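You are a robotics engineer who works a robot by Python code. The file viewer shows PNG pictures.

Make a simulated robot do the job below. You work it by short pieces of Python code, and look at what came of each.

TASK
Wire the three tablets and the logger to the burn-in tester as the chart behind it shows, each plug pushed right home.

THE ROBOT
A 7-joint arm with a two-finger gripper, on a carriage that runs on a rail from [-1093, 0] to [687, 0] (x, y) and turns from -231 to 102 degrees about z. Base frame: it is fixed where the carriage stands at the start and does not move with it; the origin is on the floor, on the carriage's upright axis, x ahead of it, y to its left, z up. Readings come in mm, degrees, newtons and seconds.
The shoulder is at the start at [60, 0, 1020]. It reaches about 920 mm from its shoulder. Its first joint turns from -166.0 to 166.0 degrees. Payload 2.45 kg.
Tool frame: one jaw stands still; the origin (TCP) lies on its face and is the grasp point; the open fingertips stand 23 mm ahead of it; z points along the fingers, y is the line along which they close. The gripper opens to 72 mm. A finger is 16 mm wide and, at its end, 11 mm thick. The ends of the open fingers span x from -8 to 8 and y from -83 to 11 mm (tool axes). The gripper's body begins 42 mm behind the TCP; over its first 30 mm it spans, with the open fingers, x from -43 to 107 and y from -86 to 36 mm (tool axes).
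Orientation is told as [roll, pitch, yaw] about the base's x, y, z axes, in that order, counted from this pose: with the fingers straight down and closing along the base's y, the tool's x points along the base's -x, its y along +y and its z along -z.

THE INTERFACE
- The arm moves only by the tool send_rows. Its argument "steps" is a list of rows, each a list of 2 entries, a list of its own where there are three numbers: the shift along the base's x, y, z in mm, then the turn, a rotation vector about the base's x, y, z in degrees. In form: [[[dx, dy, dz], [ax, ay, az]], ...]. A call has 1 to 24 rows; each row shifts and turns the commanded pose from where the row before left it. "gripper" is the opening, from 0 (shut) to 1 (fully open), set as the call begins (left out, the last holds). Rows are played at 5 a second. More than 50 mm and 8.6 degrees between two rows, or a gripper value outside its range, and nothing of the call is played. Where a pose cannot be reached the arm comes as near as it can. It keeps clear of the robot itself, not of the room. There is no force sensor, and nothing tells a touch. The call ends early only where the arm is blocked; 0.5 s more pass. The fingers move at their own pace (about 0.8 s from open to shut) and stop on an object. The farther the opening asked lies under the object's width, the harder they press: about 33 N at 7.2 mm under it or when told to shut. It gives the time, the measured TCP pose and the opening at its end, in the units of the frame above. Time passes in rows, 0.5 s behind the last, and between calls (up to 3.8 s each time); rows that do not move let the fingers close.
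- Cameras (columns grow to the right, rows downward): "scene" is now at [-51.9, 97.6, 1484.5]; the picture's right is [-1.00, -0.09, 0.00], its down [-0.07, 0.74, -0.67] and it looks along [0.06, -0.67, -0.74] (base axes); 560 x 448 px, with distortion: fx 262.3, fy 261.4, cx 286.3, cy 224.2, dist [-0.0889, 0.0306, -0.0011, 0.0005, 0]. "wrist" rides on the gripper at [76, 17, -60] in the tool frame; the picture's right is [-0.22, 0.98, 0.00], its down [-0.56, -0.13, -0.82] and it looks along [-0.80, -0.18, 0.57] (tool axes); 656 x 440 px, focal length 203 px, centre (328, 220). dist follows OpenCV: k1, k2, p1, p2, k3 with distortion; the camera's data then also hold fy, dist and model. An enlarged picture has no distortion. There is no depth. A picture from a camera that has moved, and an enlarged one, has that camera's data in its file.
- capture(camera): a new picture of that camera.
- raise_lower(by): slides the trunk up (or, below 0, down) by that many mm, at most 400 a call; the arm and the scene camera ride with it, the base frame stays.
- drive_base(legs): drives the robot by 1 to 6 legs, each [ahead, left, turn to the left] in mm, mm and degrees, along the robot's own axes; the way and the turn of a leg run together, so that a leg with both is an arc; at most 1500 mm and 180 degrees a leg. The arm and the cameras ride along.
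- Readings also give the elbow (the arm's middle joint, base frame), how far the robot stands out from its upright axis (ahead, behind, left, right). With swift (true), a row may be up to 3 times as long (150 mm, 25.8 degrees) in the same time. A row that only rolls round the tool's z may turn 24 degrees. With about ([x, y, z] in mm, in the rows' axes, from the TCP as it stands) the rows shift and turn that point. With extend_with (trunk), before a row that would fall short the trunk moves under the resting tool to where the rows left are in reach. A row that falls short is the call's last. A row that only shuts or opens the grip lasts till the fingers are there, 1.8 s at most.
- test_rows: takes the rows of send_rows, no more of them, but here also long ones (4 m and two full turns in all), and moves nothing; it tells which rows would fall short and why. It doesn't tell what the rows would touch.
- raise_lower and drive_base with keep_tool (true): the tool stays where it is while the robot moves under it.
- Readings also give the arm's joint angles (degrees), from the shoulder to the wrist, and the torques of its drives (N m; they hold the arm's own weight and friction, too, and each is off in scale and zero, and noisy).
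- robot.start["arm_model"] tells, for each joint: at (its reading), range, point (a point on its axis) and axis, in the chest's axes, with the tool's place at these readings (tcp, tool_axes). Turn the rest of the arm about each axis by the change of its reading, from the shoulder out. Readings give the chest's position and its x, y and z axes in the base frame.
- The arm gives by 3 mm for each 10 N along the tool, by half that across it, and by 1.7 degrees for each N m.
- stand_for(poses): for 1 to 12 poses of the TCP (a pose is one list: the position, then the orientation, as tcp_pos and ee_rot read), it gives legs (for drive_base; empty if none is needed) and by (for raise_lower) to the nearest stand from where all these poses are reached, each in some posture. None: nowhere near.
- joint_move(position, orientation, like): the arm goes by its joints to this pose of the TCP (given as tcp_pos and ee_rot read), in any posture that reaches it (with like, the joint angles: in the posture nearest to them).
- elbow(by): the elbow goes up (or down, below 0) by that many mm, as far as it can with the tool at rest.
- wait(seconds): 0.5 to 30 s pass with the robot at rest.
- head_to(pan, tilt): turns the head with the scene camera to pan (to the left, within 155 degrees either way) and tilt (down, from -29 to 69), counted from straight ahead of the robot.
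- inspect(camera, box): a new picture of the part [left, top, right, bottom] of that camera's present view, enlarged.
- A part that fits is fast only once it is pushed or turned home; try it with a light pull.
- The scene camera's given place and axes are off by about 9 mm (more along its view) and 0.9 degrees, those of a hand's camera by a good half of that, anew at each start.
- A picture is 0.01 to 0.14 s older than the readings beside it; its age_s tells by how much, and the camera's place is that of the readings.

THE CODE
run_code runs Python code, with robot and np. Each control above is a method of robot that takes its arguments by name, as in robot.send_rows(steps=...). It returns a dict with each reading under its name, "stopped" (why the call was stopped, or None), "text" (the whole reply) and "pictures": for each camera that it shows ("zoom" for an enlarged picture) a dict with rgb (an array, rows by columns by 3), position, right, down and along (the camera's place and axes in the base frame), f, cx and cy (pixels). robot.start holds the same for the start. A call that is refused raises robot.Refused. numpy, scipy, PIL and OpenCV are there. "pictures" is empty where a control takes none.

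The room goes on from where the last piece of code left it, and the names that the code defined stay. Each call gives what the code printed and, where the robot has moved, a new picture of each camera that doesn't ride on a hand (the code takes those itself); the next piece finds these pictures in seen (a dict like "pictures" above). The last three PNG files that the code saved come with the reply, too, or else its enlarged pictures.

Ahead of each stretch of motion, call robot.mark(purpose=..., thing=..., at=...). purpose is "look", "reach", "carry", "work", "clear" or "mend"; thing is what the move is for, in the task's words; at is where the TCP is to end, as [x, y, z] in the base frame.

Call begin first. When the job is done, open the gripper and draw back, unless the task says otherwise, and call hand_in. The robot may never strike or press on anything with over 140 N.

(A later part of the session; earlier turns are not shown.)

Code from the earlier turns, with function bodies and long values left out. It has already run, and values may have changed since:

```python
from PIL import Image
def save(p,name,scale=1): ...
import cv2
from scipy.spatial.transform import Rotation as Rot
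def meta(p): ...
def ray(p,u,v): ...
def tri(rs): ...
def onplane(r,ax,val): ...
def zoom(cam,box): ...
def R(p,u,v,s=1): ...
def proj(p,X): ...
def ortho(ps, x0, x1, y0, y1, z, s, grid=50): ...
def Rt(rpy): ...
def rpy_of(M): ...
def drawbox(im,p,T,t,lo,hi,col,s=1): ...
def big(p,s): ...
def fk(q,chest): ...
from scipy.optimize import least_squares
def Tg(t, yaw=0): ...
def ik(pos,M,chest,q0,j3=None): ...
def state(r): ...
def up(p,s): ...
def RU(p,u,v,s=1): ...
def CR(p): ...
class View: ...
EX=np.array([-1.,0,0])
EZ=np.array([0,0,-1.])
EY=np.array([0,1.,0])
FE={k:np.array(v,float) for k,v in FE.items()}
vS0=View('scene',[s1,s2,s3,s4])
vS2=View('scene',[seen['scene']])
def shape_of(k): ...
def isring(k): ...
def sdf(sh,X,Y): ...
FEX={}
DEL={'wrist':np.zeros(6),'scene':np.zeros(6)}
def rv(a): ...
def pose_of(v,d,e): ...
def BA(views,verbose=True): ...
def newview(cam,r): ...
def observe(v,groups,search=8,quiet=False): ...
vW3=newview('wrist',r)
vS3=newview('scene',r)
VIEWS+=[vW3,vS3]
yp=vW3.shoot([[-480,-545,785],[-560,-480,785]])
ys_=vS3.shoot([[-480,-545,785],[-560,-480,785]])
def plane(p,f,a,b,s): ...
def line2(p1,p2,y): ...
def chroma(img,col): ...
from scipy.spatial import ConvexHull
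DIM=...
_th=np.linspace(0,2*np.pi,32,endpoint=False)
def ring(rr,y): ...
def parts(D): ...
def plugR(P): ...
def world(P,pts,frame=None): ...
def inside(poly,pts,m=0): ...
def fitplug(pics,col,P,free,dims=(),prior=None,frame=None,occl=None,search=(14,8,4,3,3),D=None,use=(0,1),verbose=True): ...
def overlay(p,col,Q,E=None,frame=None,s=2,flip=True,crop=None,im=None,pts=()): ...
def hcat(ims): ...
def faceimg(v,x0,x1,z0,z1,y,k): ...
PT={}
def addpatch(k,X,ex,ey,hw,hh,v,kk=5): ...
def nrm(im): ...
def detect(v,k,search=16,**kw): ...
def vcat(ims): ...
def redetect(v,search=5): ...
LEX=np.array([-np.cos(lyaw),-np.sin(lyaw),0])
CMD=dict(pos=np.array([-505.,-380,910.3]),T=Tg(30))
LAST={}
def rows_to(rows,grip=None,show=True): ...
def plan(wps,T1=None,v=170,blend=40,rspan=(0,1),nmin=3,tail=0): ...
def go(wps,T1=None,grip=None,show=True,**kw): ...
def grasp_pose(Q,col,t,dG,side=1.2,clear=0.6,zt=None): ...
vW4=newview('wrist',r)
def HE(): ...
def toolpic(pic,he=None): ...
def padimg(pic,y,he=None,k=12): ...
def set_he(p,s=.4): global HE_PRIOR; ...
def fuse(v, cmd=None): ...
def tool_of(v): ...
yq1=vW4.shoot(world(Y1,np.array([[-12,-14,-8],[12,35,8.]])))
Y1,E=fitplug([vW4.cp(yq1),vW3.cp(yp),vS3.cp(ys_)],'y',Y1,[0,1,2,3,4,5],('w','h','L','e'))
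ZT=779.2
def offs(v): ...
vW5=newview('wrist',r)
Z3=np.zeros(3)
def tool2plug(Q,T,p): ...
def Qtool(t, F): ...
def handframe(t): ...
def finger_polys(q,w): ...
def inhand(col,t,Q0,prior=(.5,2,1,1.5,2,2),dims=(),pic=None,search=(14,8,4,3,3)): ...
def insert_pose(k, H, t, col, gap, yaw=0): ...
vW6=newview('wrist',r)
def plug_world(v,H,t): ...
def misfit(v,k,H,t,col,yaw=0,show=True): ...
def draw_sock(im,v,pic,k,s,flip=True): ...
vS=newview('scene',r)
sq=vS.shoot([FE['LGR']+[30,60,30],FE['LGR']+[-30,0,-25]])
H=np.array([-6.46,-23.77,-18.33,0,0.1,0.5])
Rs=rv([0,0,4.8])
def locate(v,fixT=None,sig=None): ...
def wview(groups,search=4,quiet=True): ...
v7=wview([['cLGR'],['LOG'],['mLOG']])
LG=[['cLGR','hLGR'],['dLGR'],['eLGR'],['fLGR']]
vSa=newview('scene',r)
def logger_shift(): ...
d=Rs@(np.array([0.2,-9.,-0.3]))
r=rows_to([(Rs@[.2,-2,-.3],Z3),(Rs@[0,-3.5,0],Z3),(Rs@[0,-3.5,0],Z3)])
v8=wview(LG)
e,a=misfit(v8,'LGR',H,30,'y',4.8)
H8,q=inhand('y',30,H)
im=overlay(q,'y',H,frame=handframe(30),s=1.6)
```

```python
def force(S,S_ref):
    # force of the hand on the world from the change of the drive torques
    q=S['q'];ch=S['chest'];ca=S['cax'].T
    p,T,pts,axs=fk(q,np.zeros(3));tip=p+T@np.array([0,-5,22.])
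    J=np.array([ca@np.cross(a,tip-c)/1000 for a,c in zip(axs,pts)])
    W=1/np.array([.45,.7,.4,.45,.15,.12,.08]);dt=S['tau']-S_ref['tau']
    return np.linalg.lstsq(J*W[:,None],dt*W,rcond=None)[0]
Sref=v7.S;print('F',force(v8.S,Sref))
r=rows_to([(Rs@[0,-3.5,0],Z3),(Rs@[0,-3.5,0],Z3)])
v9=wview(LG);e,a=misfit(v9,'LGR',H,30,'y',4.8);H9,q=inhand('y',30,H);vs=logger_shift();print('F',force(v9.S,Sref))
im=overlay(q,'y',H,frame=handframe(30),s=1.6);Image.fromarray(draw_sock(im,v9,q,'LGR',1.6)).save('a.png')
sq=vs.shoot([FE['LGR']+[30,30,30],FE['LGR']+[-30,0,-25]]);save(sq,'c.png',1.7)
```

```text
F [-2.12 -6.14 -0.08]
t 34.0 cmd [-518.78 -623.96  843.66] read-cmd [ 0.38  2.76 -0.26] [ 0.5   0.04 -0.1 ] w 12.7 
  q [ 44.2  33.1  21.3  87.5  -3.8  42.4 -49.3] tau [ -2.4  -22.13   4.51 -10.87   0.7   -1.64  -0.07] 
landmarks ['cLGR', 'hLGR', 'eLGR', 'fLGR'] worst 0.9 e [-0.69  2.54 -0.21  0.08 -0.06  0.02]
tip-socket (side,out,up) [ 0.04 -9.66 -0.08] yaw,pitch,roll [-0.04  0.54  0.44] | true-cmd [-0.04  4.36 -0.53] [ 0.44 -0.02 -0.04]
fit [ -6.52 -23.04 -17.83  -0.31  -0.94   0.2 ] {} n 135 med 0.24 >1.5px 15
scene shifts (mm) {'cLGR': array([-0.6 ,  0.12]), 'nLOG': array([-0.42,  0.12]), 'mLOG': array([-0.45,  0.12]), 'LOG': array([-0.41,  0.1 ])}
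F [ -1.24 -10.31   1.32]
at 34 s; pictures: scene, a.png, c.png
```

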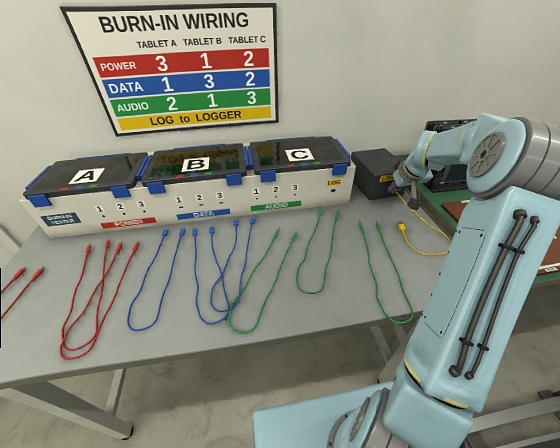

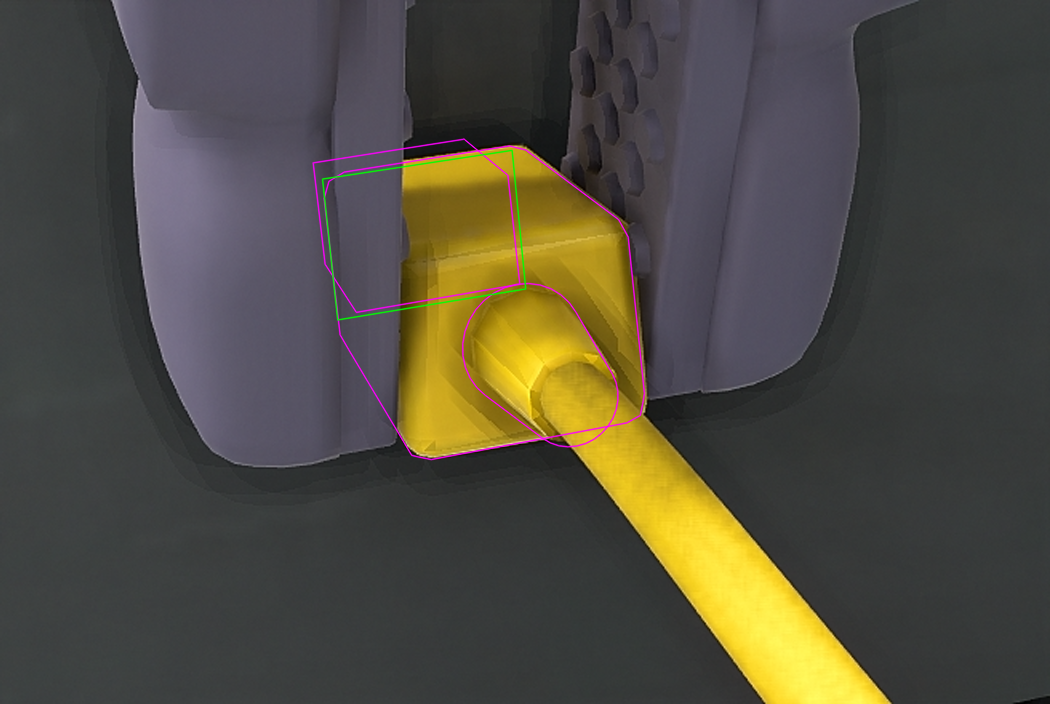

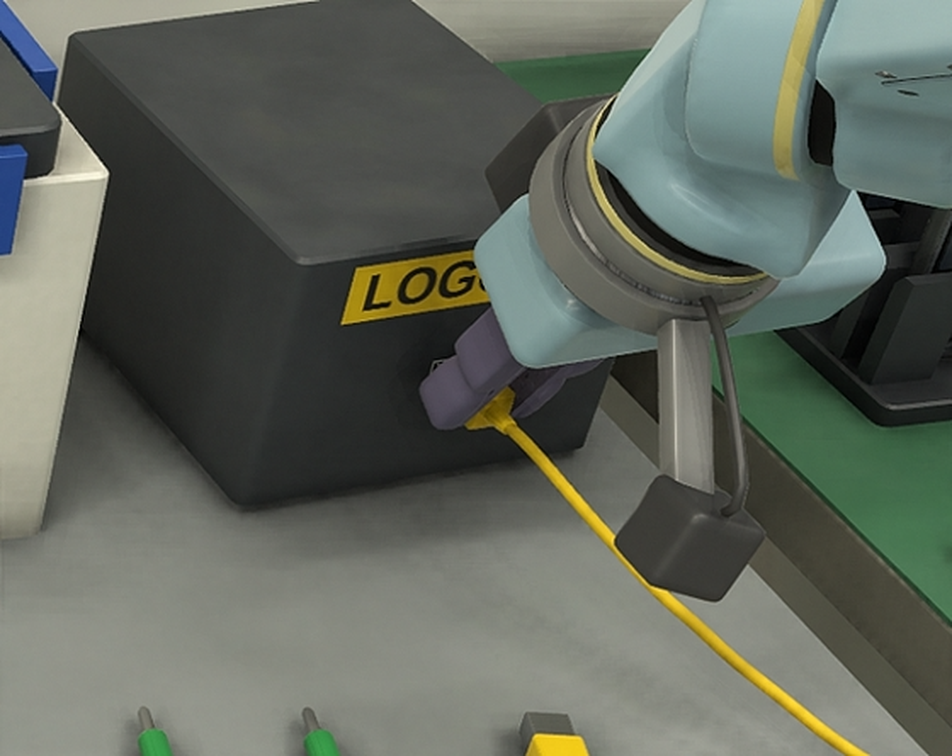

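```python
r=rows_to([(Rs@[0,-2,0],Z3),(Rs@[0,-2,0],Z3)])
v10=wview(LG);e,a=misfit(v10,'LGR',H,30,'y',4.8);H10,q=inhand('y',30,H);vs=logger_shift();print('F',force(v10.S,Sref))
im=overlay(q,'y',H,frame=handframe(30),s=1.6);Image.fromarray(draw_sock(im,v10,q,'LGR',1.6)).save('a.png')
```

```text
t 34.6 cmd [-518.44 -627.95  843.66] read-cmd [-0.66  6.05  1.04] [ 0.71 -0.12 -0.1 ] w 12.7 
  q [ 44.   33.4  21.1  86.9  -4.1  43.1 -49.2] tau [ -4.13 -22.66   5.43 -13.68   0.86  -2.87   0.06] 
landmarks ['cLGR', 'hLGR', 'eLGR', 'fLGR'] worst 1.2 e [-0.16  2.5  -0.35  0.1  -0.06  0.06]
tip-socket (side,out,up) [ -0.03 -11.66  -0.11] yaw,pitch,roll [-0.01  0.67  0.33] | true-cmd [-0.33  6.29 -0.47] [ 0.59 -0.12 -0.01]
fit [ -6.52 -23.08 -17.86  -0.27  -1.     0.12] {} n 136 med 0.24 >1.5px 19
scene shifts (mm) {'cLGR': array([-0.35,  0.34]), 'nLOG': array([-0.17,  0.33]), 'mLOG': array([-0.21,  0.34]), 'LOG': array([-0.13,  0.33])}
F [ -3.09 -18.78   2.18]
at 35 s; pictures: scene, a.png
```

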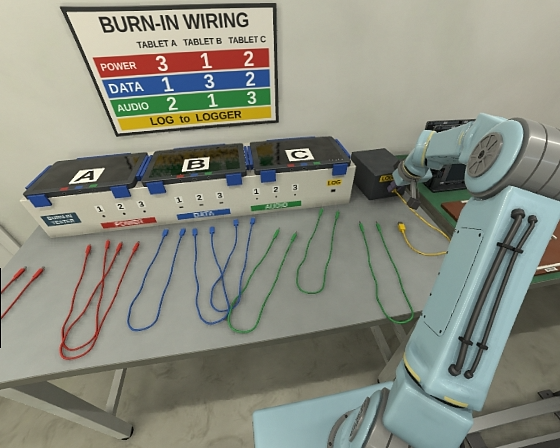

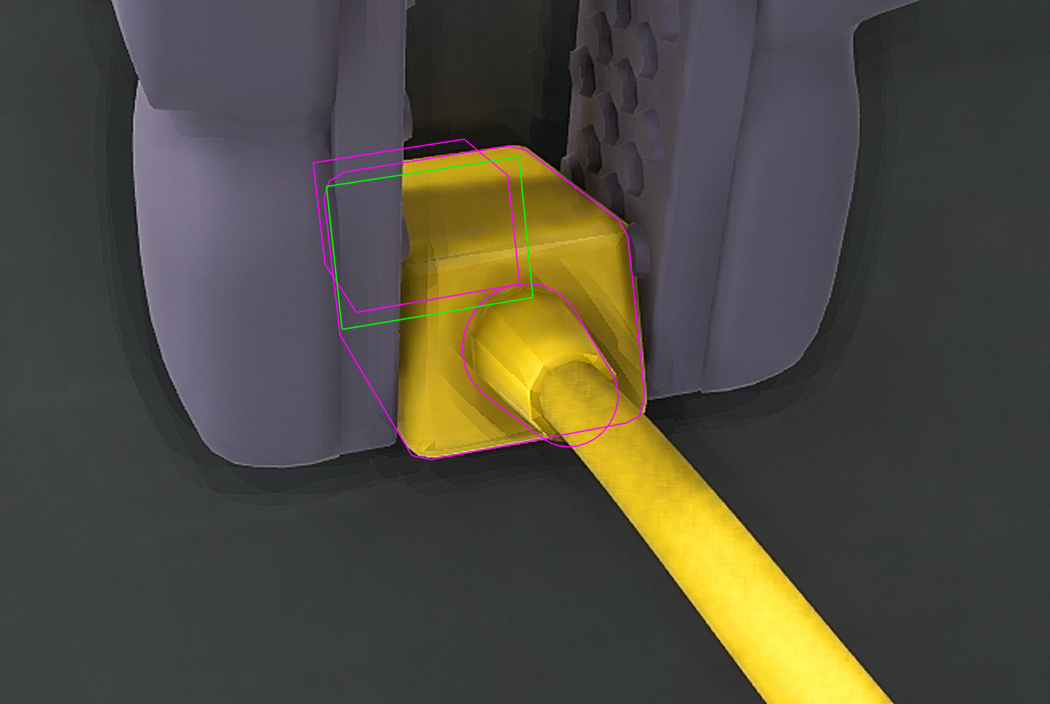

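```python
r=rows_to([(Rs@[0,-2,0],Z3)])
v11=wview(LG);e,a=misfit(v11,'LGR',H,30,'y',4.8);H11,q=inhand('y',30,H);vs=logger_shift();print('F',force(v11.S,Sref))
sq=vs.shoot([FE['LGR']+[30,30,30],FE['LGR']+[-30,0,-25]]);Image.fromarray(big(sq,4)[700:1200,850:1450]).save('c.png')
```

```text
t 35.0 cmd [-518.27 -629.94  843.66] read-cmd [-0.83  7.84  1.24] [ 1.02 -0.18 -0.15] w 12.7 
  q [ 43.7  33.5  20.9  86.6  -4.3  43.5 -49. ] tau [ -5.46 -22.94   6.05 -14.57   1.18  -3.57  -0.04] 
landmarks ['cLGR', 'hLGR', 'eLGR', 'fLGR'] worst 1.2 e [-0.62  2.89 -0.57  0.11 -0.08  0.03]
tip-socket (side,out,up) [ -0.07 -11.68  -0.12] yaw,pitch,roll [-0.08  0.85  0.25] | true-cmd [-0.51  8.2  -0.36] [ 0.77 -0.18 -0.08]
fit [ -6.52 -23.13 -17.87  -0.23  -1.04   0.13] {} n 135 med 0.25 >1.5px 19
scene shifts (mm) {'cLGR': array([-0.47,  0.39]), 'nLOG': array([-0.26,  0.39]), 'mLOG': array([-0.31,  0.39]), 'LOG': array([-0.22,  0.38])}
F [ -3.55 -24.06   2.02]
at 35 s; pictures: scene, c.png
```

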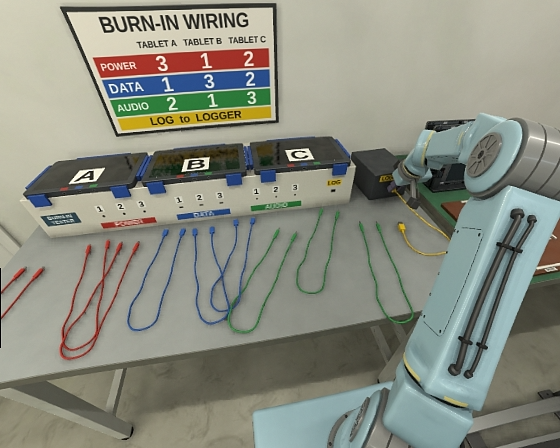

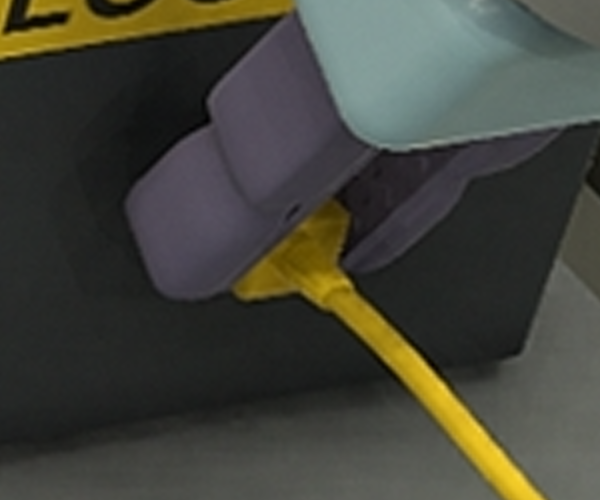

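```python
r=rows_to([(Rs@[0,5,0],Z3),(Rs@[0,4.8,0],Z3)])
v12=wview(LG);e,a=misfit(v12,'LGR',H,30,'y',4.8);H12,q=inhand('y',30,H);vs=logger_shift();print('F',force(v12.S,Sref))
```

```text
t 35.8 cmd [-519.09 -620.18  843.66] read-cmd [ 0.09 -1.42  0.64] [-0.01  0.09  0.15] w 12.7 
  q [ 44.6  33.   21.7  87.9  -3.2  41.4 -49.4] tau [  0.93 -22.8    2.78  -6.9    0.16  -0.09  -0.05] 
landmarks ['cLGR', 'hLGR', 'eLGR', 'fLGR'] worst 1.0 e [-0.09 -0.27 -0.58  0.05  0.04 -0.01]
tip-socket (side,out,up) [ -0.04 -11.78  -0.03] yaw,pitch,roll [0.03 0.12 0.63] | true-cmd [ 0.38 -1.41 -0.77] [0.01 0.13 0.03]
fit [ -6.51 -23.03 -17.85  -0.19  -0.95   0.31] {} n 135 med 0.29 >1.5px 16
scene shifts (mm) {'cLGR': array([0.3 , 0.06]), 'nLOG': array([0.24, 0.03]), 'mLOG': array([0.25, 0.03]), 'LOG': array([0.23, 0.03])}
F [0.17 2.91 1.54]
at 36 s; pictures: scene, 181_zoom.png, 182_zoom.png, 184_zoom.png
```

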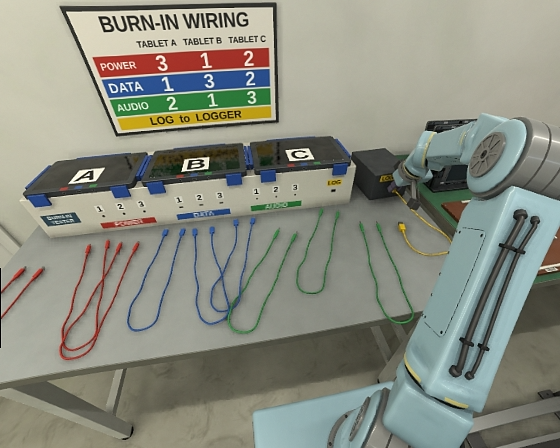

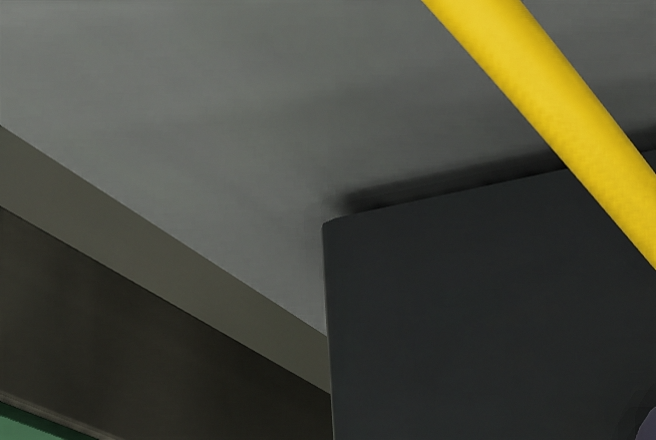

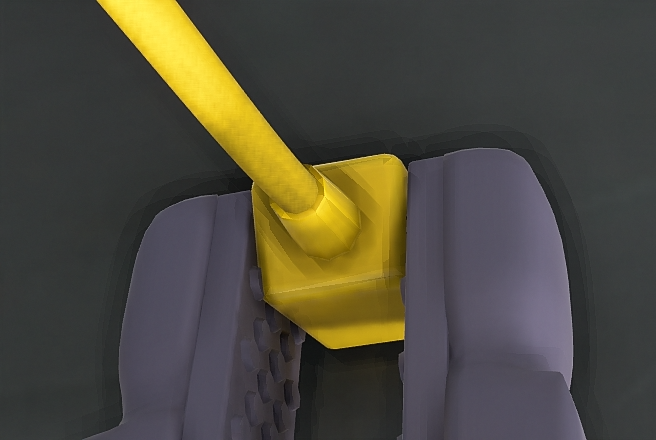

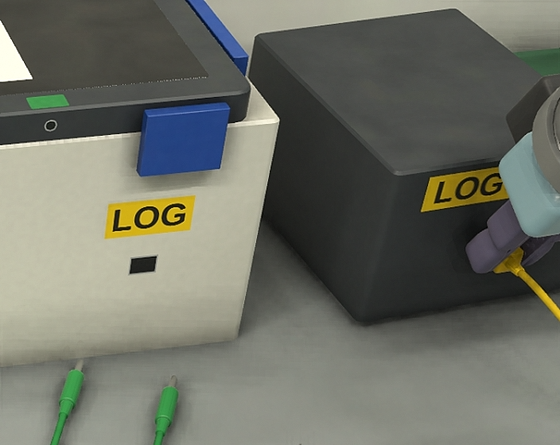

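```python
def survey(x0=-620,x1=600,s=1.25,z=783,name='a.png',y0=-660,y1=-200):
    v=newview('scene',LAST['r'])
    for x in np.arange(x0+100,x1,200):
        for y in (-560,-340):
            X=np.array([[x+a*110,y+b*120,z] for a in(-1,1) for b in(-1,1)]);uv=v.px(v.pics[0],X)
            if uv[:,0].max()>10 and uv[:,0].min()<550: v.shoot(X)
    for k in FE:
        if k[0] in 'nlrg' :
            d=detect(v,k,4)
            if d and d['sym']>.88: v.obs[k]=d
    if v.obs: locate(v)
    im=ortho([v.cp(p) for p in sorted(v.pics,key=lambda p:p['f'])],x0,x1,y0,y1,z,s)
    for k in ['P1','P2','P3','D1','D2','D3','U1','U2','U3','LOG']: cv2.putText(im,k,(int((x1-FE[k][0])*s)-8,34),0,.4,(0,0,0),1)
    Image.fromarray(im).save(name);return v
vs=survey()
```

```text
at 36 s; pictures: a.png
```

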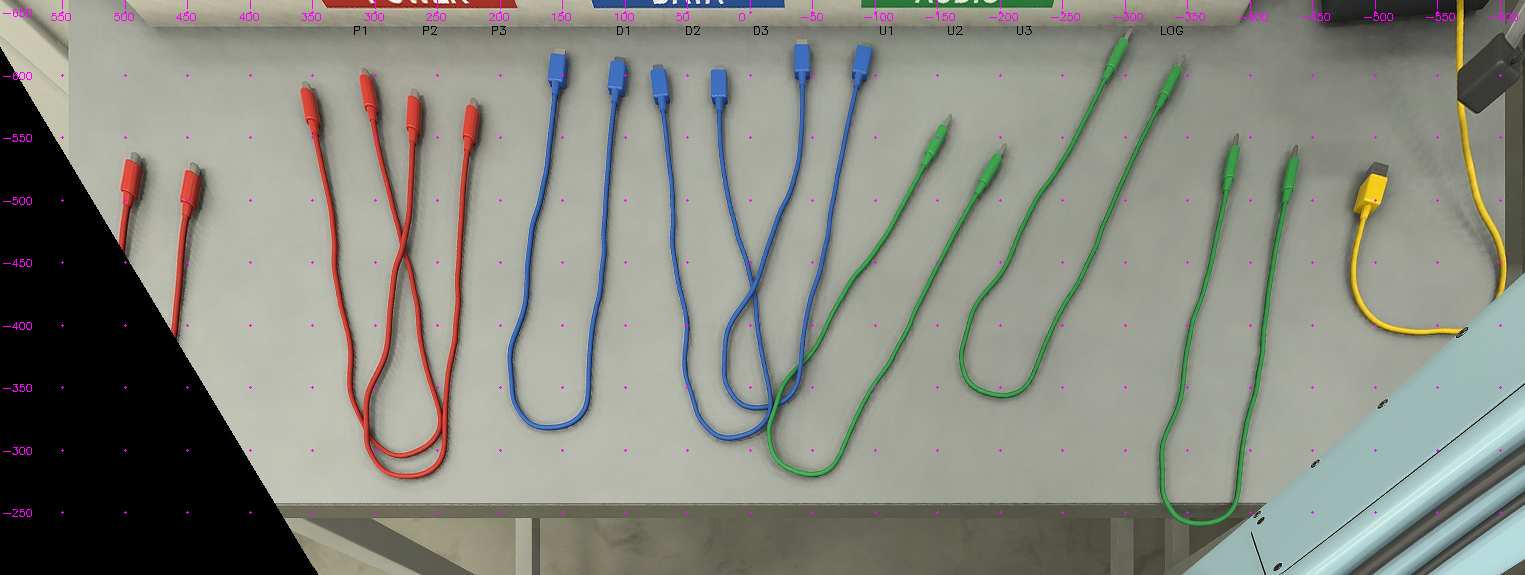

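```python
robot.mark(purpose='clear',thing='yellow plug in the logger',at=list(CMD['pos']+[20,90,70]))
r=rows_to([(Z3,Z3)],grip=21)
T=CMD['T'];p0=CMD['pos']
r=go([p0+1.5*T[:,1]-30*T[:,2],p0+[20,90,70]],Tg(30),grip=19,v=150,blend=20,rspan=(.3,1))
va=wview([['cLGR'],['LOG','mLOG','nLOG']])
sq=va.shoot([FE['LGR']+[20,40,15],FE['LGR']+[-20,0,-15]]);Image.fromarray(up(sq,1.4)).save('a.png')
vs=logger_shift();sq2=vs.shoot([FE['LGR']+[30,30,30],FE['LGR']+[-30,0,-25]]);save(sq2,'b.png',1.7)
Qy,_=fitplug([va.cp(sq),vs.cp(sq2)],'y',np.r_[FE['LGR']+Rs@[0,.3,0],4.8,0,0],[0,1,2,3,4,5],search=(8,4,3,3),occl=[finger_polys(toolpic(sq),0),None]);print('body front - socket',Rs.T@(Qy[:3]-FE['LGR']))
```

```text
t 36.4 cmd [-519.09 -620.18  843.66] read-cmd [ 0.49 -1.12 -1.36] [-0.11  0.08  0.05] w 20.8 
  q [ 44.7  32.9  21.8  88.1  -3.   41.2 -49.5] tau [  0.89 -22.82   2.49  -8.56  -0.06  -0.38   0.  ] 
t 38.3 cmd [-499.09 -530.18  913.66] read-cmd [ 1.59 -0.62 -0.26] [-0.    0.26 -0.05] w 18.2 
  q [ 51.7  16.8  23.2 100.7   1.8  44.4 -51.1] tau [ -0.42 -16.49   1.65  -8.24   0.05  -0.32  -0.06] 
landmarks ['cLGR', 'LOG', 'mLOG', 'nLOG'] worst 0.3 e [-0.15  0.33  0.14 -0.03  0.06  0.02]
scene shifts (mm) {'cLGR': array([0.1 , 0.02]), 'nLOG': array([ 0.1 , -0.01]), 'mLOG': array([ 0.1, -0. ]), 'LOG': array([ 0.1 , -0.01])}
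fit [-522.51 -642.72  826.73    6.22    0.46   -1.62] {} n 190 med 0.27 >1.5px 41
body front - socket [0.9  3.24 2.16]
at 38 s; pictures: scene, a.png, b.png
```

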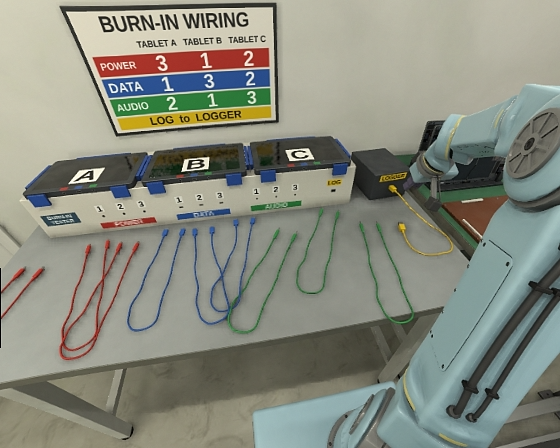

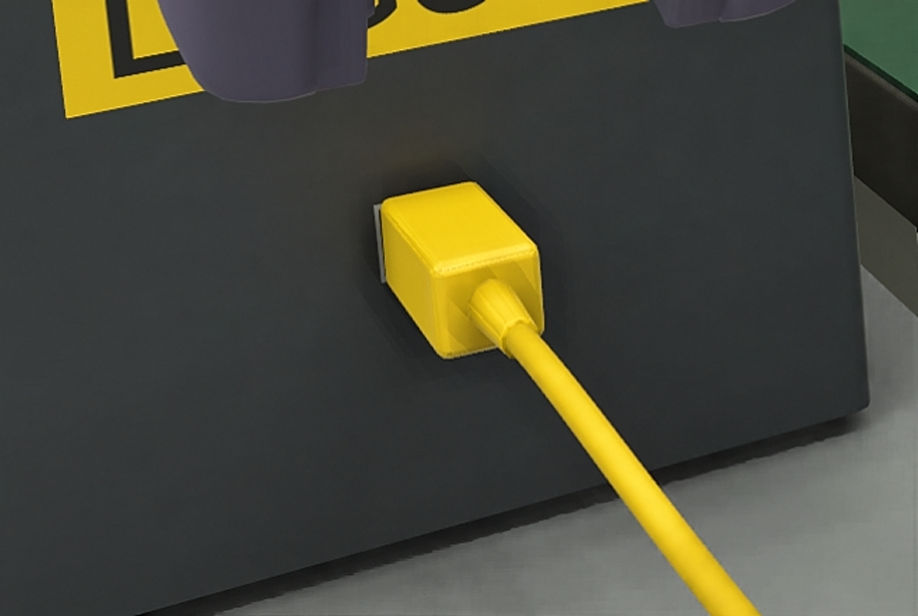

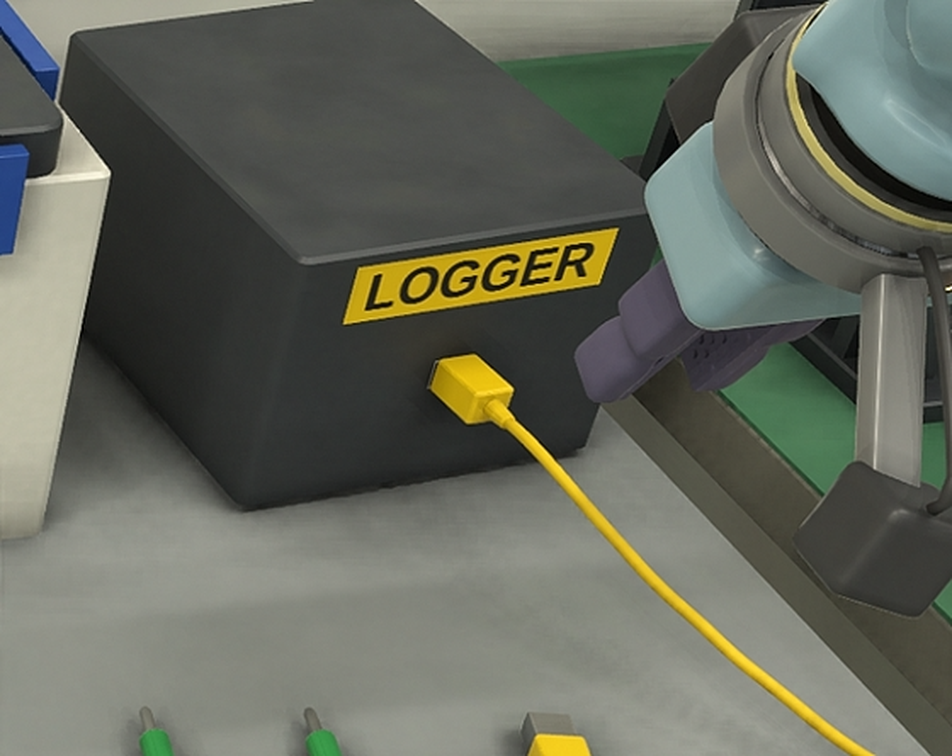

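```python
import inspect as _ins
def lin_chroma(img,col):
    f=img.astype(np.float32);r_,g_,b_=f[...,0],f[...,1],f[...,2]
    return {'y':(r_+g_)/2-b_,'r':r_-(g_+b_)/2,'g':g_-(r_+b_)/2,'b':b_-r_}[col]
EDGE={'mode':'alpha'}
def fitplug(pics,col,P,free,dims=(),prior=None,frame=None,occl=None,search=(14,8,4,3,3),D=None,use=(0,1),verbose=True,dsig=1.):
    D=dict(DIM[col]) if D is None else dict(D);P=np.array(P,float);P0=P.copy();free=list(free)
    chs=[cv2.GaussianBlur(chroma(p['rgb'],col),(0,0),0.6) for p in pics];ims=[np.asarray(p['rgb']).astype(np.float32) for p in pics]
    def unpack(x):
        Q=P.copy();Q[free]=x[:len(free)];E=dict(D)
        for n,k in enumerate(dims): E[k]=x[len(free)+n]
        if not E['box']: E['h']=E['w']
        return Q,E
    x=np.r_[P[free],[D[k] for k in dims]];xd=x[len(free):].copy()
    for sr_ in search:
        Q,E=unpack(x);ps=parts(E);cons=[]
        for n,(p,ch) in enumerate(zip(pics,chs)):
            uvs=[proj(p,world(Q,a,frame)) for a in ps];hs=[ConvexHull(u).vertices for u in uvs]
            front=(plugR(Q).T@((p['position'] if frame is None else frame[0].T@(p['position']-frame[1]))-Q[:3]))[1]<0
            for a in use:
                I=[];J=[];Fq=[];N=[];hv=hs[a]
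                for i,j in zip(hv,np.roll(hv,-1)):
                    d=uvs[a][j]-uvs[a][i];l=np.linalg.norm(d);m=int(l/2.+(i*0.618)%1)
                    for q in (np.arange(m)+.5)/max(m,1): I.append(i);J.append(j);Fq.append(q);N.append([d[1]/l,-d[0]/l])
                if not I: continue
                I,J,Fq,N=map(np.array,(I,J,Fq,N));U=uvs[a][I]*(1-Fq[:,None])+uvs[a][J]*Fq[:,None]
                ok=np.ones(len(U),bool)
                for b in (0,1,3)+((2,) if front else ()):
                    if b!=a: ok&=~inside(uvs[b][hs[b]],U,2.5)
                if occl is not None and occl[n] is not None:
                    for poly in occl[n]: ok&=~inside(poly,U,3)
                h_,w_=ch.shape;ok&=(U[:,0]>4)&(U[:,0]<w_-5)&(U[:,1]>4)&(U[:,1]<h_-5)
                I,J,Fq,N,U=I[ok],J[ok],Fq[ok],N[ok],U[ok]
                if not len(U): continue
                ts=np.arange(-sr_-3.5,sr_+3.51,.25);Sx=(U[:,None,:]+ts[None,:,None]*N[:,None,:]).astype(np.float32)
                pr=cv2.remap(ch,Sx[...,0],Sx[...,1],cv2.INTER_LINEAR,borderMode=cv2.BORDER_REPLICATE)
                pc=cv2.remap(ims[n],Sx[...,0],Sx[...,1],cv2.INTER_LINEAR,borderMode=cv2.BORDER_REPLICATE)
                gr=pr[:,:-12]-pr[:,12:];tg=ts[6:-6];bi=np.argmax(gr-0.1*np.abs(tg)[None,:]/sr_,1);good=gr[np.arange(len(bi)),bi]>0.3
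                tt=np.zeros(len(bi))
                for m in np.where(good)[0]:
                    lo=max(bi[m]+6-11,0);hi=min(bi[m]+6+10,len(ts)-1);seg=pr[m,lo:hi+1]
                    if seg[:2].mean()-seg[-2:].mean()<0.25: good[m]=False;continue
                    if EDGE['mode']=='lin': seg=lin_chroma(pc[m,lo:hi+1],col)
                    elif EDGE['mode']=='alpha':
                        c=pc[m,lo:hi+1];Fc=c[:3].mean(0);Bc=c[-3:].mean(0);Fc/=np.linalg.norm(Fc)+1e-6;u=Bc-(Bc@Fc)*Fc;seg=-c@u
                    a0,a1=seg[:3].mean(),seg[-3:].mean()
                    if a0-a1<1e-3: good[m]=False;continue
                    tt[m]=ts[lo]+.25*(np.clip((seg-a1)/(a0-a1),-.3,1.3).sum()-.5)
                cons.append((p,a,I[good],J[good],Fq[good],N[good],(U+tt[:,None]*N)[good]))
        def f(x):
            Q,E=unpack(x);ps=parts(E);out=[]
            for p,a,I,J,Fq,N,Tg_ in cons:
                if not len(I): continue
                u=proj(p,world(Q,ps[a],frame));out.append((((u[I]*(1-Fq[:,None])+u[J]*Fq[:,None])-Tg_)*N).sum(1)*(1 if a==0 else .6))
            ns=sum(len(o) for o in out);r=np.concatenate(out) if out else np.zeros(0);c=max(.6,sr_/5)
            r=np.sign(r)*c*np.sqrt(np.log1p((r/c)**2)) if sr_<9 else np.sign(r)*c*np.sqrt(2*(np.sqrt(1+(r/c)**2)-1))
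            out=[r]
            if prior is not None: out.append((Q-P0)/np.array(prior))
            out+=[(x-xl)*1e-3,(x[len(free):]-xd)/dsig]
            return np.concatenate(out)
        xl=x.copy();r=least_squares(f,x);x=r.x
    Q,E=unpack(x);nn=sum(len(c[2]) for c in cons);rs=r.fun[:nn]
    E['n']=nn;E['med']=float(np.median(np.abs(rs))) if nn else 9;E['bad']=int((np.abs(rs)>.85).sum())
    if verbose: print('fit',Q,{k:round(float(E[k]),2) for k in dims},'n',nn,'med %.2f'%E['med'],'bad',E['bad'])
    return Q,E
for mode in ('norm','lin','alpha'):
    EDGE['mode']=mode;print(mode)
    Qy,_=fitplug([va.cp(sq),vs.cp(sq2)],'y',np.r_[FE['LGR']+Rs@[0,.3,0],4.8,0,0],[0,1,2,3,4,5],('w','h','L'),search=(8,4,3,3),occl=[finger_polys(toolpic(sq),0),None]);print('   body front - socket',Rs.T@(Qy[:3]-FE['LGR']))
    fitplug([vW4.cp(yq1),vW3.cp(yp),vS3.cp(ys_)],'y',Y1,[0,1,2,3,4,5],('w','h','L'))
    inhand('y',30,H,pic=q)
```

```text
norm
fit [-523.17 -645.36  825.16    4.77    2.36   -1.72] {'w': 14.34, 'h': 12.37, 'L': 22.84} n 243 med 0.31 bad 1
   body front - socket [0.02 0.67 0.59]
fit [-497.19 -510.26  785.64   -3.83    0.65    0.22] {'w': 13.98, 'h': 12.01, 'L': 22.37} n 554 med 0.13 bad 10
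fit [ -6.58 -23.26 -17.92  -0.24  -1.02   0.45] {} n 172 med 0.25 bad 18
lin
fit [-523.1  -644.98  825.35    5.31    1.34   -1.62] {'w': 14.08, 'h': 12.05, 'L': 22.24} n 238 med 0.22 bad 0
   body front - socket [0.12 1.04 0.78]
fit [-497.18 -510.14  785.63   -3.84    0.69    0.18] {'w': 13.93, 'h': 12.04, 'L': 22.35} n 554 med 0.17 bad 13
fit [ -6.62 -23.67 -18.18  -0.02  -0.4    0.43] {} n 168 med 0.24 bad 13
alpha
fit [-522.88 -644.23  825.72    5.29    1.79   -2.57] {'w': 14.32, 'h': 12.6, 'L': 22.0} n 242 med 0.49 bad 36
   body front - socket [0.4  1.77 1.15]
fit [-497.21 -510.05  785.68   -3.96    0.54    0.25] {'w': 13.9, 'h': 11.98, 'L': 22.11} n 553 med 0.26 bad 37
fit [ -6.73 -23.54 -17.87  -0.91  -1.61   1.2 ] {} n 170 med 0.46 bad 19
at 38 s; pictures: none, as the robot has not moved
```

```python
EDGE['mode']='lin'
def sview():
    v=newview('scene',LAST['r']);return v
def sfix(v,near,n=3):
    ks=sorted([k for k in FE if k[0] in 'nlrg' and 'LGR' not in k],key=lambda k:np.linalg.norm(FE[k]-near))
    v.shoot([near+[-90,-40,0],near+[90,40,0],[near[0],-642,935]])
    for k in ks[:14]:
        d=detect(v,k,4)
        if d and d['sym']>.88: v.obs[k]=d
    if v.obs: locate(v)
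def box_of(Q,col,m=6):
    D=DIM[col];return world(np.array(Q,float),np.array([[a*(D['w']/2+m),y,b*(D['h']/2+m)] for a in(-1,1) for b in(-1,1) for y in(-D['mL']-m,D['L']+D['sL']+m)]))
PL={}
vs=sview();sfix(vs,np.array([50.,-600,783]))
for n,(x,y,yw) in {'B1a':(154,-615,-3),'B1b':(105,-608,-5),'B2a':(73,-602,3),'B2b':(25,-601,0),'B3a':(-42,-622,0),'B3b':(-91,-620,-8)}.items():
    Q=[x,y,783,yw,0,0];pic=vs.shoot(box_of(Q,'b'));PL[n],E=fitplug([vs.cp(pic)],'b',Q,[0,1,3],('w','h','L'))
bpic=vs.cp(pic);Image.fromarray(overlay(bpic,'b',PL['B3b'],E,s=4,flip=False,crop=60)).save('a.png')
def drive(dx):
    r=robot.drive_base(legs=[[0,float(dx),0]]);S=state(r);old=LAST['S']
    CMD['pos']=CMD['pos']+[dx,0,0];LAST['r']=r;LAST['S']=S
    print('chest',S['chest'],'read-cmd',S['pos']-CMD['pos'],r['stopped']);return r
robot.mark(purpose='reach',thing='blue data lead plug for DATA 1',at=[112,-580,804])
r=drive(250)
vb=wview([['U1','nU1','U2','nU2'],['U3','nU3','rU'],['LOG','nLOG','mLOG'],['Cr','Cb','Cg'],['D3','nD3','rD','D2','nD2']],5)
VIEWS.append(vb);BA(VIEWS,False);print('true-cmd',offs(vb)[0])
Image.fromarray(up(vb.pics[0],1.4)).save('b.png')
```

```text
fit [ 152.15 -613.69  783.     -7.59    0.      0.  ] {'w': 12.34, 'h': 6.68, 'L': 21.68} n 58 med 0.05 bad 0
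fit [ 104.62 -607.79  783.     -7.5     0.      0.  ] {'w': 12.41, 'h': 6.65, 'L': 21.62} n 61 med 0.06 bad 0
fit [  73.37 -601.76  783.      6.82    0.      0.  ] {'w': 11.99, 'h': 6.51, 'L': 21.98} n 56 med 0.09 bad 0
fit [  24.93 -601.28  783.      0.72    0.      0.  ] {'w': 11.96, 'h': 6.49, 'L': 21.99} n 54 med 0.09 bad 0
fit [ -41.36 -621.3   783.      0.49    0.      0.  ] {'w': 12.14, 'h': 6.58, 'L': 21.75} n 55 med 0.07 bad 0
fit [ -91.8  -619.96  783.    -12.7     0.      0.  ] {'w': 11.95, 'h': 6.5, 'L': 21.97} n 55 med 0.09 bad 0
chest [ -0.2  -0.2 801.5] read-cmd [-0.21 -1.32  0.04] None
landmarks ['U1', 'nU1', 'U2', 'nU2', 'U3', 'nU3', 'rU', 'LOG', 'Cr', 'D3', 'nD3', 'rD'] worst 2.0 e [-0.68 -0.21 -0.11  0.14  0.12 -0.09]
wrist [ 2.19  3.16 -3.47 -0.59 -0.03 -0.33] [0.32 0.39 0.36 0.06 0.09 0.07] 
scene [3.27 2.1  5.26 0.58 0.2  0.37] [0.89 1.13 0.92 0.09 0.08 0.11]
true-cmd [-0.93 -1.12 -0.47]
at 40 s; pictures: scene, a.png, b.png
```

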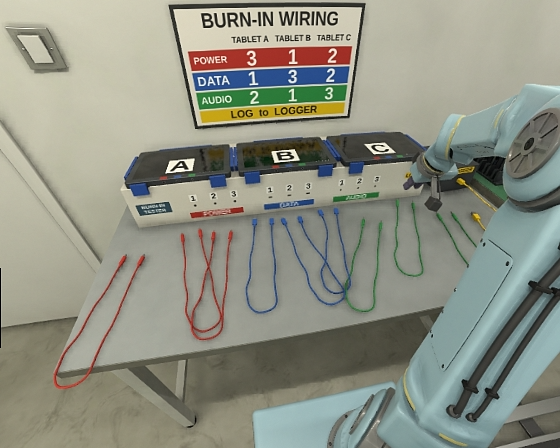

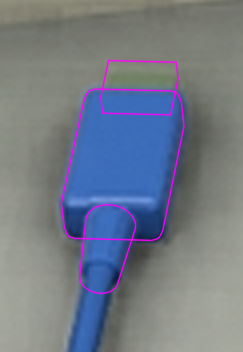

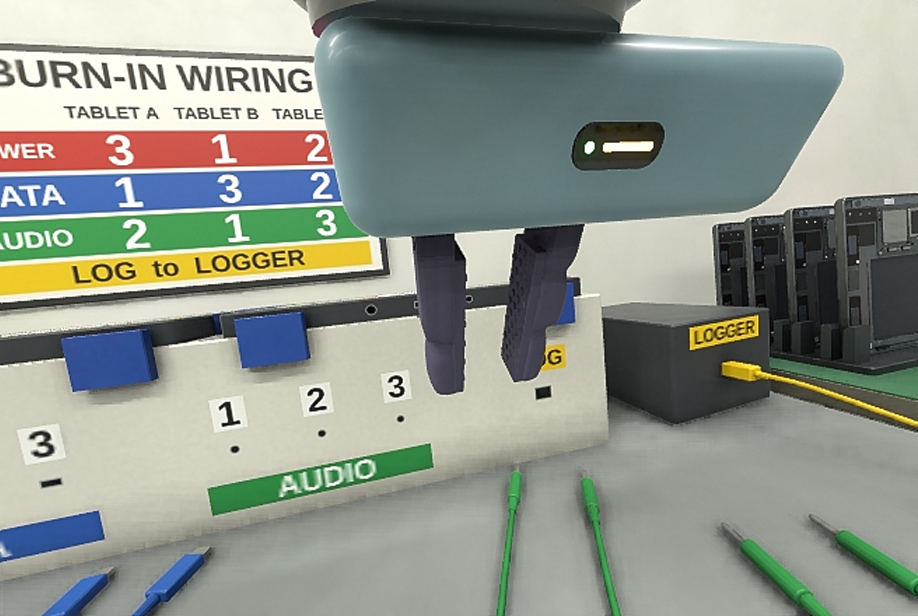

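```python
DIM['b'].update(w=12.,h=6.5,L=22.,e=1.3,mw=8.3,mh=2.5,mL=7.,s0=2.9,s1=2.3,sL=9.)
def near_groups(v,nmax=14):
    # landmarks in the wrist picture that the hand does not hide, grouped for enlarged pictures
    T,p=tool_of(v);q=toolpic(dict(f=203.,cx=328.,cy=220.));w=LAST['S']['w']
    polys=[]
    for lo,hi in (((-8,0,-42),(8,13,23)),((-8,-w-13,-42),(8,-w,23)),((-20,-86,-100),(20,36,-42))):
        u=proj(q,np.array([[x,y,z] for x in(lo[0],hi[0]) for y in(lo[1],hi[1]) for z in(lo[2],hi[2])],float));polys.append(u[ConvexHull(u).vertices])
    c=[]
    for k in FE:
        if k in FILLED or ('LGR' in k): continue
        hw,hh,ex,ey=(PT[k]['hw'],PT[k]['hh'],PT[k]['ex'],PT[k]['ey']) if k in PT else (shape_of(k)[1]/2+2,shape_of(k)[2]/2+2,EX,EZ)
        dv=FE[k]-v.p
        if abs(np.cross(ex,ey)@dv)/np.linalg.norm(dv)<.25 or (k[0] in 'gL' and k!='LOG' and dv[2]>0): continue
        u=v.px(v.pics[0],np.array([FE[k]+a*hw*ex+b*hh*ey for a in(-1,0,1) for b in(-1,0,1)]))
        if (u[:,0]<3).any() or (u[:,0]>653).any() or (u[:,1]<3).any() or (u[:,1]>437).any(): continue
        if any(inside(pl,u,1).any() for pl in polys): continue
        c.append((np.linalg.norm(FE[k]-p),k,u.min(0),u.max(0)))
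    c.sort(key=lambda a:a[0]);c=c[:nmax];groups=[]
    for _,k,lo,hi in c:
        for g in groups:
            l2,h2=np.minimum(g[1],lo),np.maximum(g[2],hi)
            if h2[0]-l2[0]<125 and h2[1]-l2[1]<80: g[0].append(k);g[1]=l2;g[2]=h2;break
        else: groups.append([[k],lo,hi])
    return groups
FILLED={'LGR'}
def wv_(nmax=12,search=3.5,show=True):
    v=newview('wrist',LAST['r']);fuse(v,CMD)
    for ks,lo,hi in near_groups(v,nmax):
        c=(lo+hi)/2;w=max(110,hi[0]-lo[0]+16,(hi[1]-lo[1]+16)*656/440);h=w*440/656
        l=np.clip(c[0]-w/2,0,656-w);t=np.clip(c[1]-h/2,0,440-h);v.pics.append(zoom('wrist',[l,t,l+w,t+h]))
        for k in ks:
            d=detect(v,k,search)
            if d and d['sc']>.55 and d['sym']>.92: v.obs[k]=d
    m=locate(v) if v.obs else -1
    if m>4:
        rs={k:np.abs((v.n(FE[k])[0]-o['xy'])/o['sig']).max() for k,o in v.obs.items()}
        for k in rs:
            if rs[k]>max(4,.6*m): v.obs.pop(k);print('dropped',k,round(rs[k],1))
        m=locate(v)
    T,p=tool_of(v)
    if show: print('  seen',' '.join(v.obs),'worst %.1f'%m,'true-cmd',p-CMD['pos'],np.degrees(Rot.from_matrix(T@CMD['T'].T).as_rotvec()))
    return v
def hover_of(Q,col,t,dG,up=26,back=14):
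    g,T=grasp_pose(Q,col,t,dG,side=1.5);return g+rv([0,0,Q[3]])@[0,back,up],T
def see_plug(v,Q,col,dims=(),extra=[],free=(0,1,2,3,4,5),prior=(5,5,.15,10,1.5,1.5)):
    pic=v.shoot(box_of(Q,col,3));q=v.cp(pic);Q=np.array(Q,float);Q[2]=ZT+DIM[col]['h']/2
    free=[i for i in free if i!=5 or DIM[col]['box']]
    Q,E=fitplug([q]+extra,col,Q,free,dims,prior=prior,occl=[finger_polys(toolpic(pic),0)]+[None]*len(extra),search=(25,14,8,4,3,3))
    return Q,E,q
hp,hT=hover_of(PL['B1b'],'b',30,13)
r=go([hp+[-60,25,55],hp],hT,grip=18,v=230,blend=60)
v=wv_(16);VIEWS.append(v);BA(VIEWS,False);print(FE['D1'],FE['D2'],FE['D3'],FE['LOG'])
ZT=np.mean([FE[k][2] for k in('D1','D2','D3')])-55;print(ZT)
vs=sview();sfix(vs,np.array([100.,-600,783]))
Q,E,q=see_plug(v,PL['B1b'],'b',('w','h','L','e','s0','s1'))
Q2,E2,q2=see_plug(v,PL['B2a'],'b',('w','h','L','e','s0','s1'))
Q3,E3,q3=see_plug(v,PL['B1a'],'b',('w','h','L','e','s0','s1'))
Image.fromarray(hcat([overlay(q3,'b',Q3,E3,crop=30),overlay(q,'b',Q,E,crop=30),overlay(q2,'b',Q2,E2,crop=30)])).save('a.png');Image.fromarray(up(v.pics[0],1.4)).save('b.png')
```

```text
t 43.4 cmd [ 117.15 -570.14  829.72] read-cmd [-2.05 -0.16 -1.12] [-0.15  0.37  0.  ] w 18.2 
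  q [-11.1  19.5   7.4 112.  -44.3  29.4  47.8] tau [  0.52 -18.52   1.14  -7.71  -0.18  -0.33  -0.02] 
  seen rP P3 nP3 D3 rD lU U1 tU U2 uU uP P2 nP2 tP nU1 nU2 worst 3.6 true-cmd [-0.18 -0.89 -1.93] [-0.22  0.28  0.06]
wrist [ 2.16  3.14 -3.55 -0.61 -0.01 -0.26] [0.31 0.39 0.35 0.05 0.05 0.05] 
scene [3.7  1.53 5.51 0.56 0.17 0.41] [0.77 1.03 0.7  0.09 0.07 0.08]
[ 101.61 -642.91  835.2 ] [  46.63 -642.96  835.14] [  -8.35 -642.94  835.02] [-333.43 -643.09  834.84]
780.1200023165919
fit [ 104.93 -608.47  783.37   -7.35    0.21   -0.03] {'w': 12.49, 'h': 7.17, 'L': 21.97, 'e': 1.46, 's0': 2.79, 's1': 2.31} n 238 med 0.07 bad 0
fit [  73.22 -602.41  783.37    7.54   -0.55    0.08] {'w': 12.25, 'h': 6.79, 'L': 21.7, 'e': 1.23, 's0': 2.97, 's1': 2.31} n 291 med 0.09 bad 0
fit [ 152.74 -614.95  783.37   -7.7    -0.62    0.2 ] {'w': 12.52, 'h': 7.04, 'L': 21.65, 'e': 1.4, 's0': 1.86, 's1': 2.41} n 244 med 0.10 bad 5
at 43 s; pictures: scene, a.png, b.png
```

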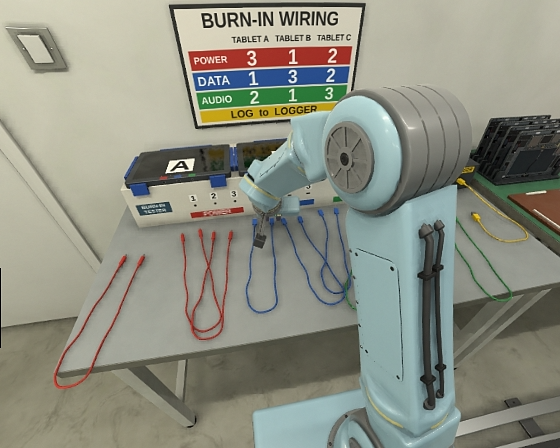

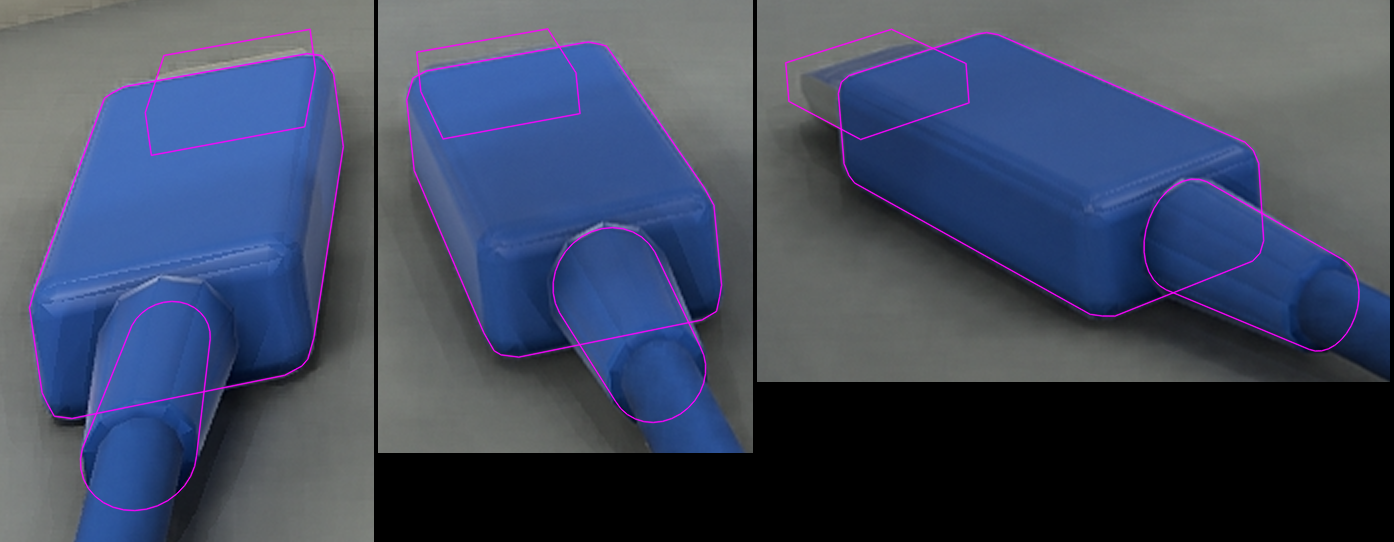

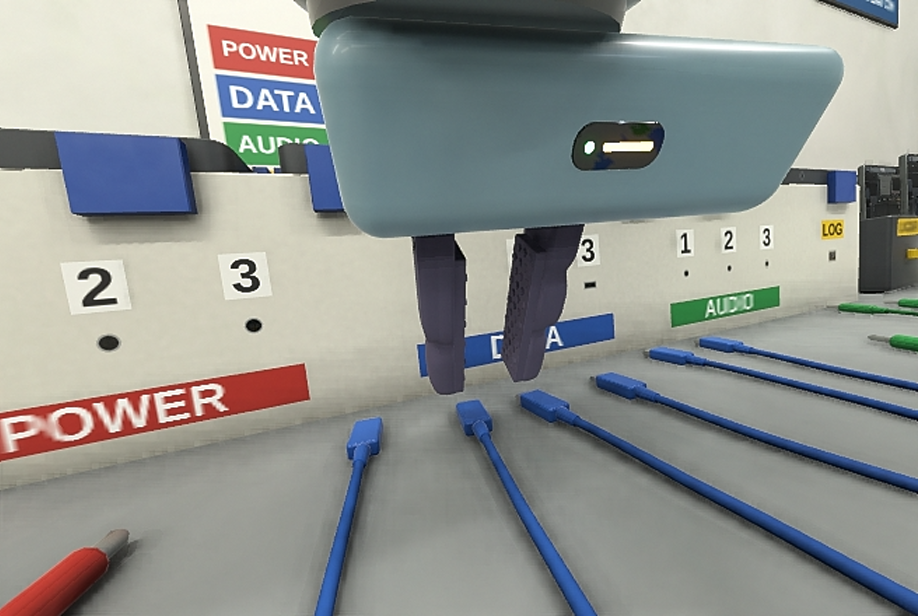

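```python
def stored(Q,col,views):
    out=[]
    for w in views:
        pic=w.best(box_of(Q,col,0))
        if pic is not None and pic['f']>500: out.append(w.cp(pic))
    return out
for QQ,qq in ((Q,q),(Q2,q2),(Q3,q3)):
    ex=stored(QQ,'b',[vS0,vS2,vS3]);print(len(ex))
    fitplug([qq]+ex,'b',QQ,[0,1,2,3,4,5],('w','h','L','e'),search=(6,4,3))
mq=v.shoot(world(Q2,np.array([[0,-8,0],[0,2,0.]])));Image.fromarray(up(mq,1.5)).save('a.png')
print(meta(v.cp(mq))['position'])
for n,k in enumerate(['P1','P2','P3','D1','D2','D3','U1','U2','U3','LOG','Ar','Ab','Ag','Br','Bb','Bg','Cr','Cb','Cg']): print(k,FE[k],end='; ')
print([ (i,w.e) for i,w in enumerate(VIEWS) if w.cam=='wrist'])
```

```text
2
fit [ 105.15 -607.77  783.72   -7.21   -0.16   -0.06] {'w': 12.44, 'h': 7.13, 'L': 21.64, 'e': 1.46} n 335 med 0.10 bad 0
1
fit [  73.79 -601.43  783.85    7.27   -0.39    0.21] {'w': 12.13, 'h': 6.72, 'L': 21.61, 'e': 1.22} n 330 med 0.10 bad 0
2
fit [ 152.69 -613.68  783.96   -7.8    -0.93    0.26] {'w': 12.42, 'h': 6.97, 'L': 21.32, 'e': 1.39} n 334 med 0.11 bad 5
[ 147.18 -476.13  845.55]
P1 [ 311.65 -642.88  835.21]; P2 [ 256.59 -642.84  835.27]; P3 [ 201.63 -642.87  835.23]; D1 [ 101.61 -642.91  835.2 ]; D2 [  46.63 -642.96  835.14]; D3 [  -8.35 -642.94  835.02]; U1 [-108.41 -642.96  834.94]; U2 [-163.45 -642.98  834.91]; U3 [-218.47 -643.08  834.89]; LOG [-333.43 -643.09  834.84]; Ar [ 372.56 -643.71  918.27]; Ab [ 336.47 -643.59  918.33]; Ag [ 300.49 -643.62  918.29]; Br [  82.55 -643.77  918.19]; Bb [  46.57 -643.89  918.07]; Bg [  10.6  -644.02  917.89]; Cr [-207.49 -643.88  917.94]; Cb [-243.47 -643.89  917.94]; Cg [-279.49 -643.99  917.92]; [(1, array([ 0.55,  0.1 ,  0.  , -0.09, -0.02, -0.03])), (3, array([-0.64,  0.45,  0.26,  0.01, -0.05, -0.07])), (5, array([-0.3 , -0.34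,  0.35, -0.01, -0.04,  0.01])), (6, array([ 0.1 ,  0.31,  0.26, -0.  , -0.04,  0.04])), (8, array([ 0.5 , -0.88, -0.05,  0.01,  0.05,  0.  ])), (9, array([ 0.09, -0.08,  0.32, -0.03, -0.05,  0.01])), (10, array([ 0.56,  0.44, -0.55,  0.01,  0.02,  0.05])), (11, array([-0.92,  0.14, -0.08,  0.02,  0.02, -0.01])), (12, array([-0.  , -0.17, -0.57,  0.  ,  0.04,  0.03]))]
at 43 s; pictures: a.png
```

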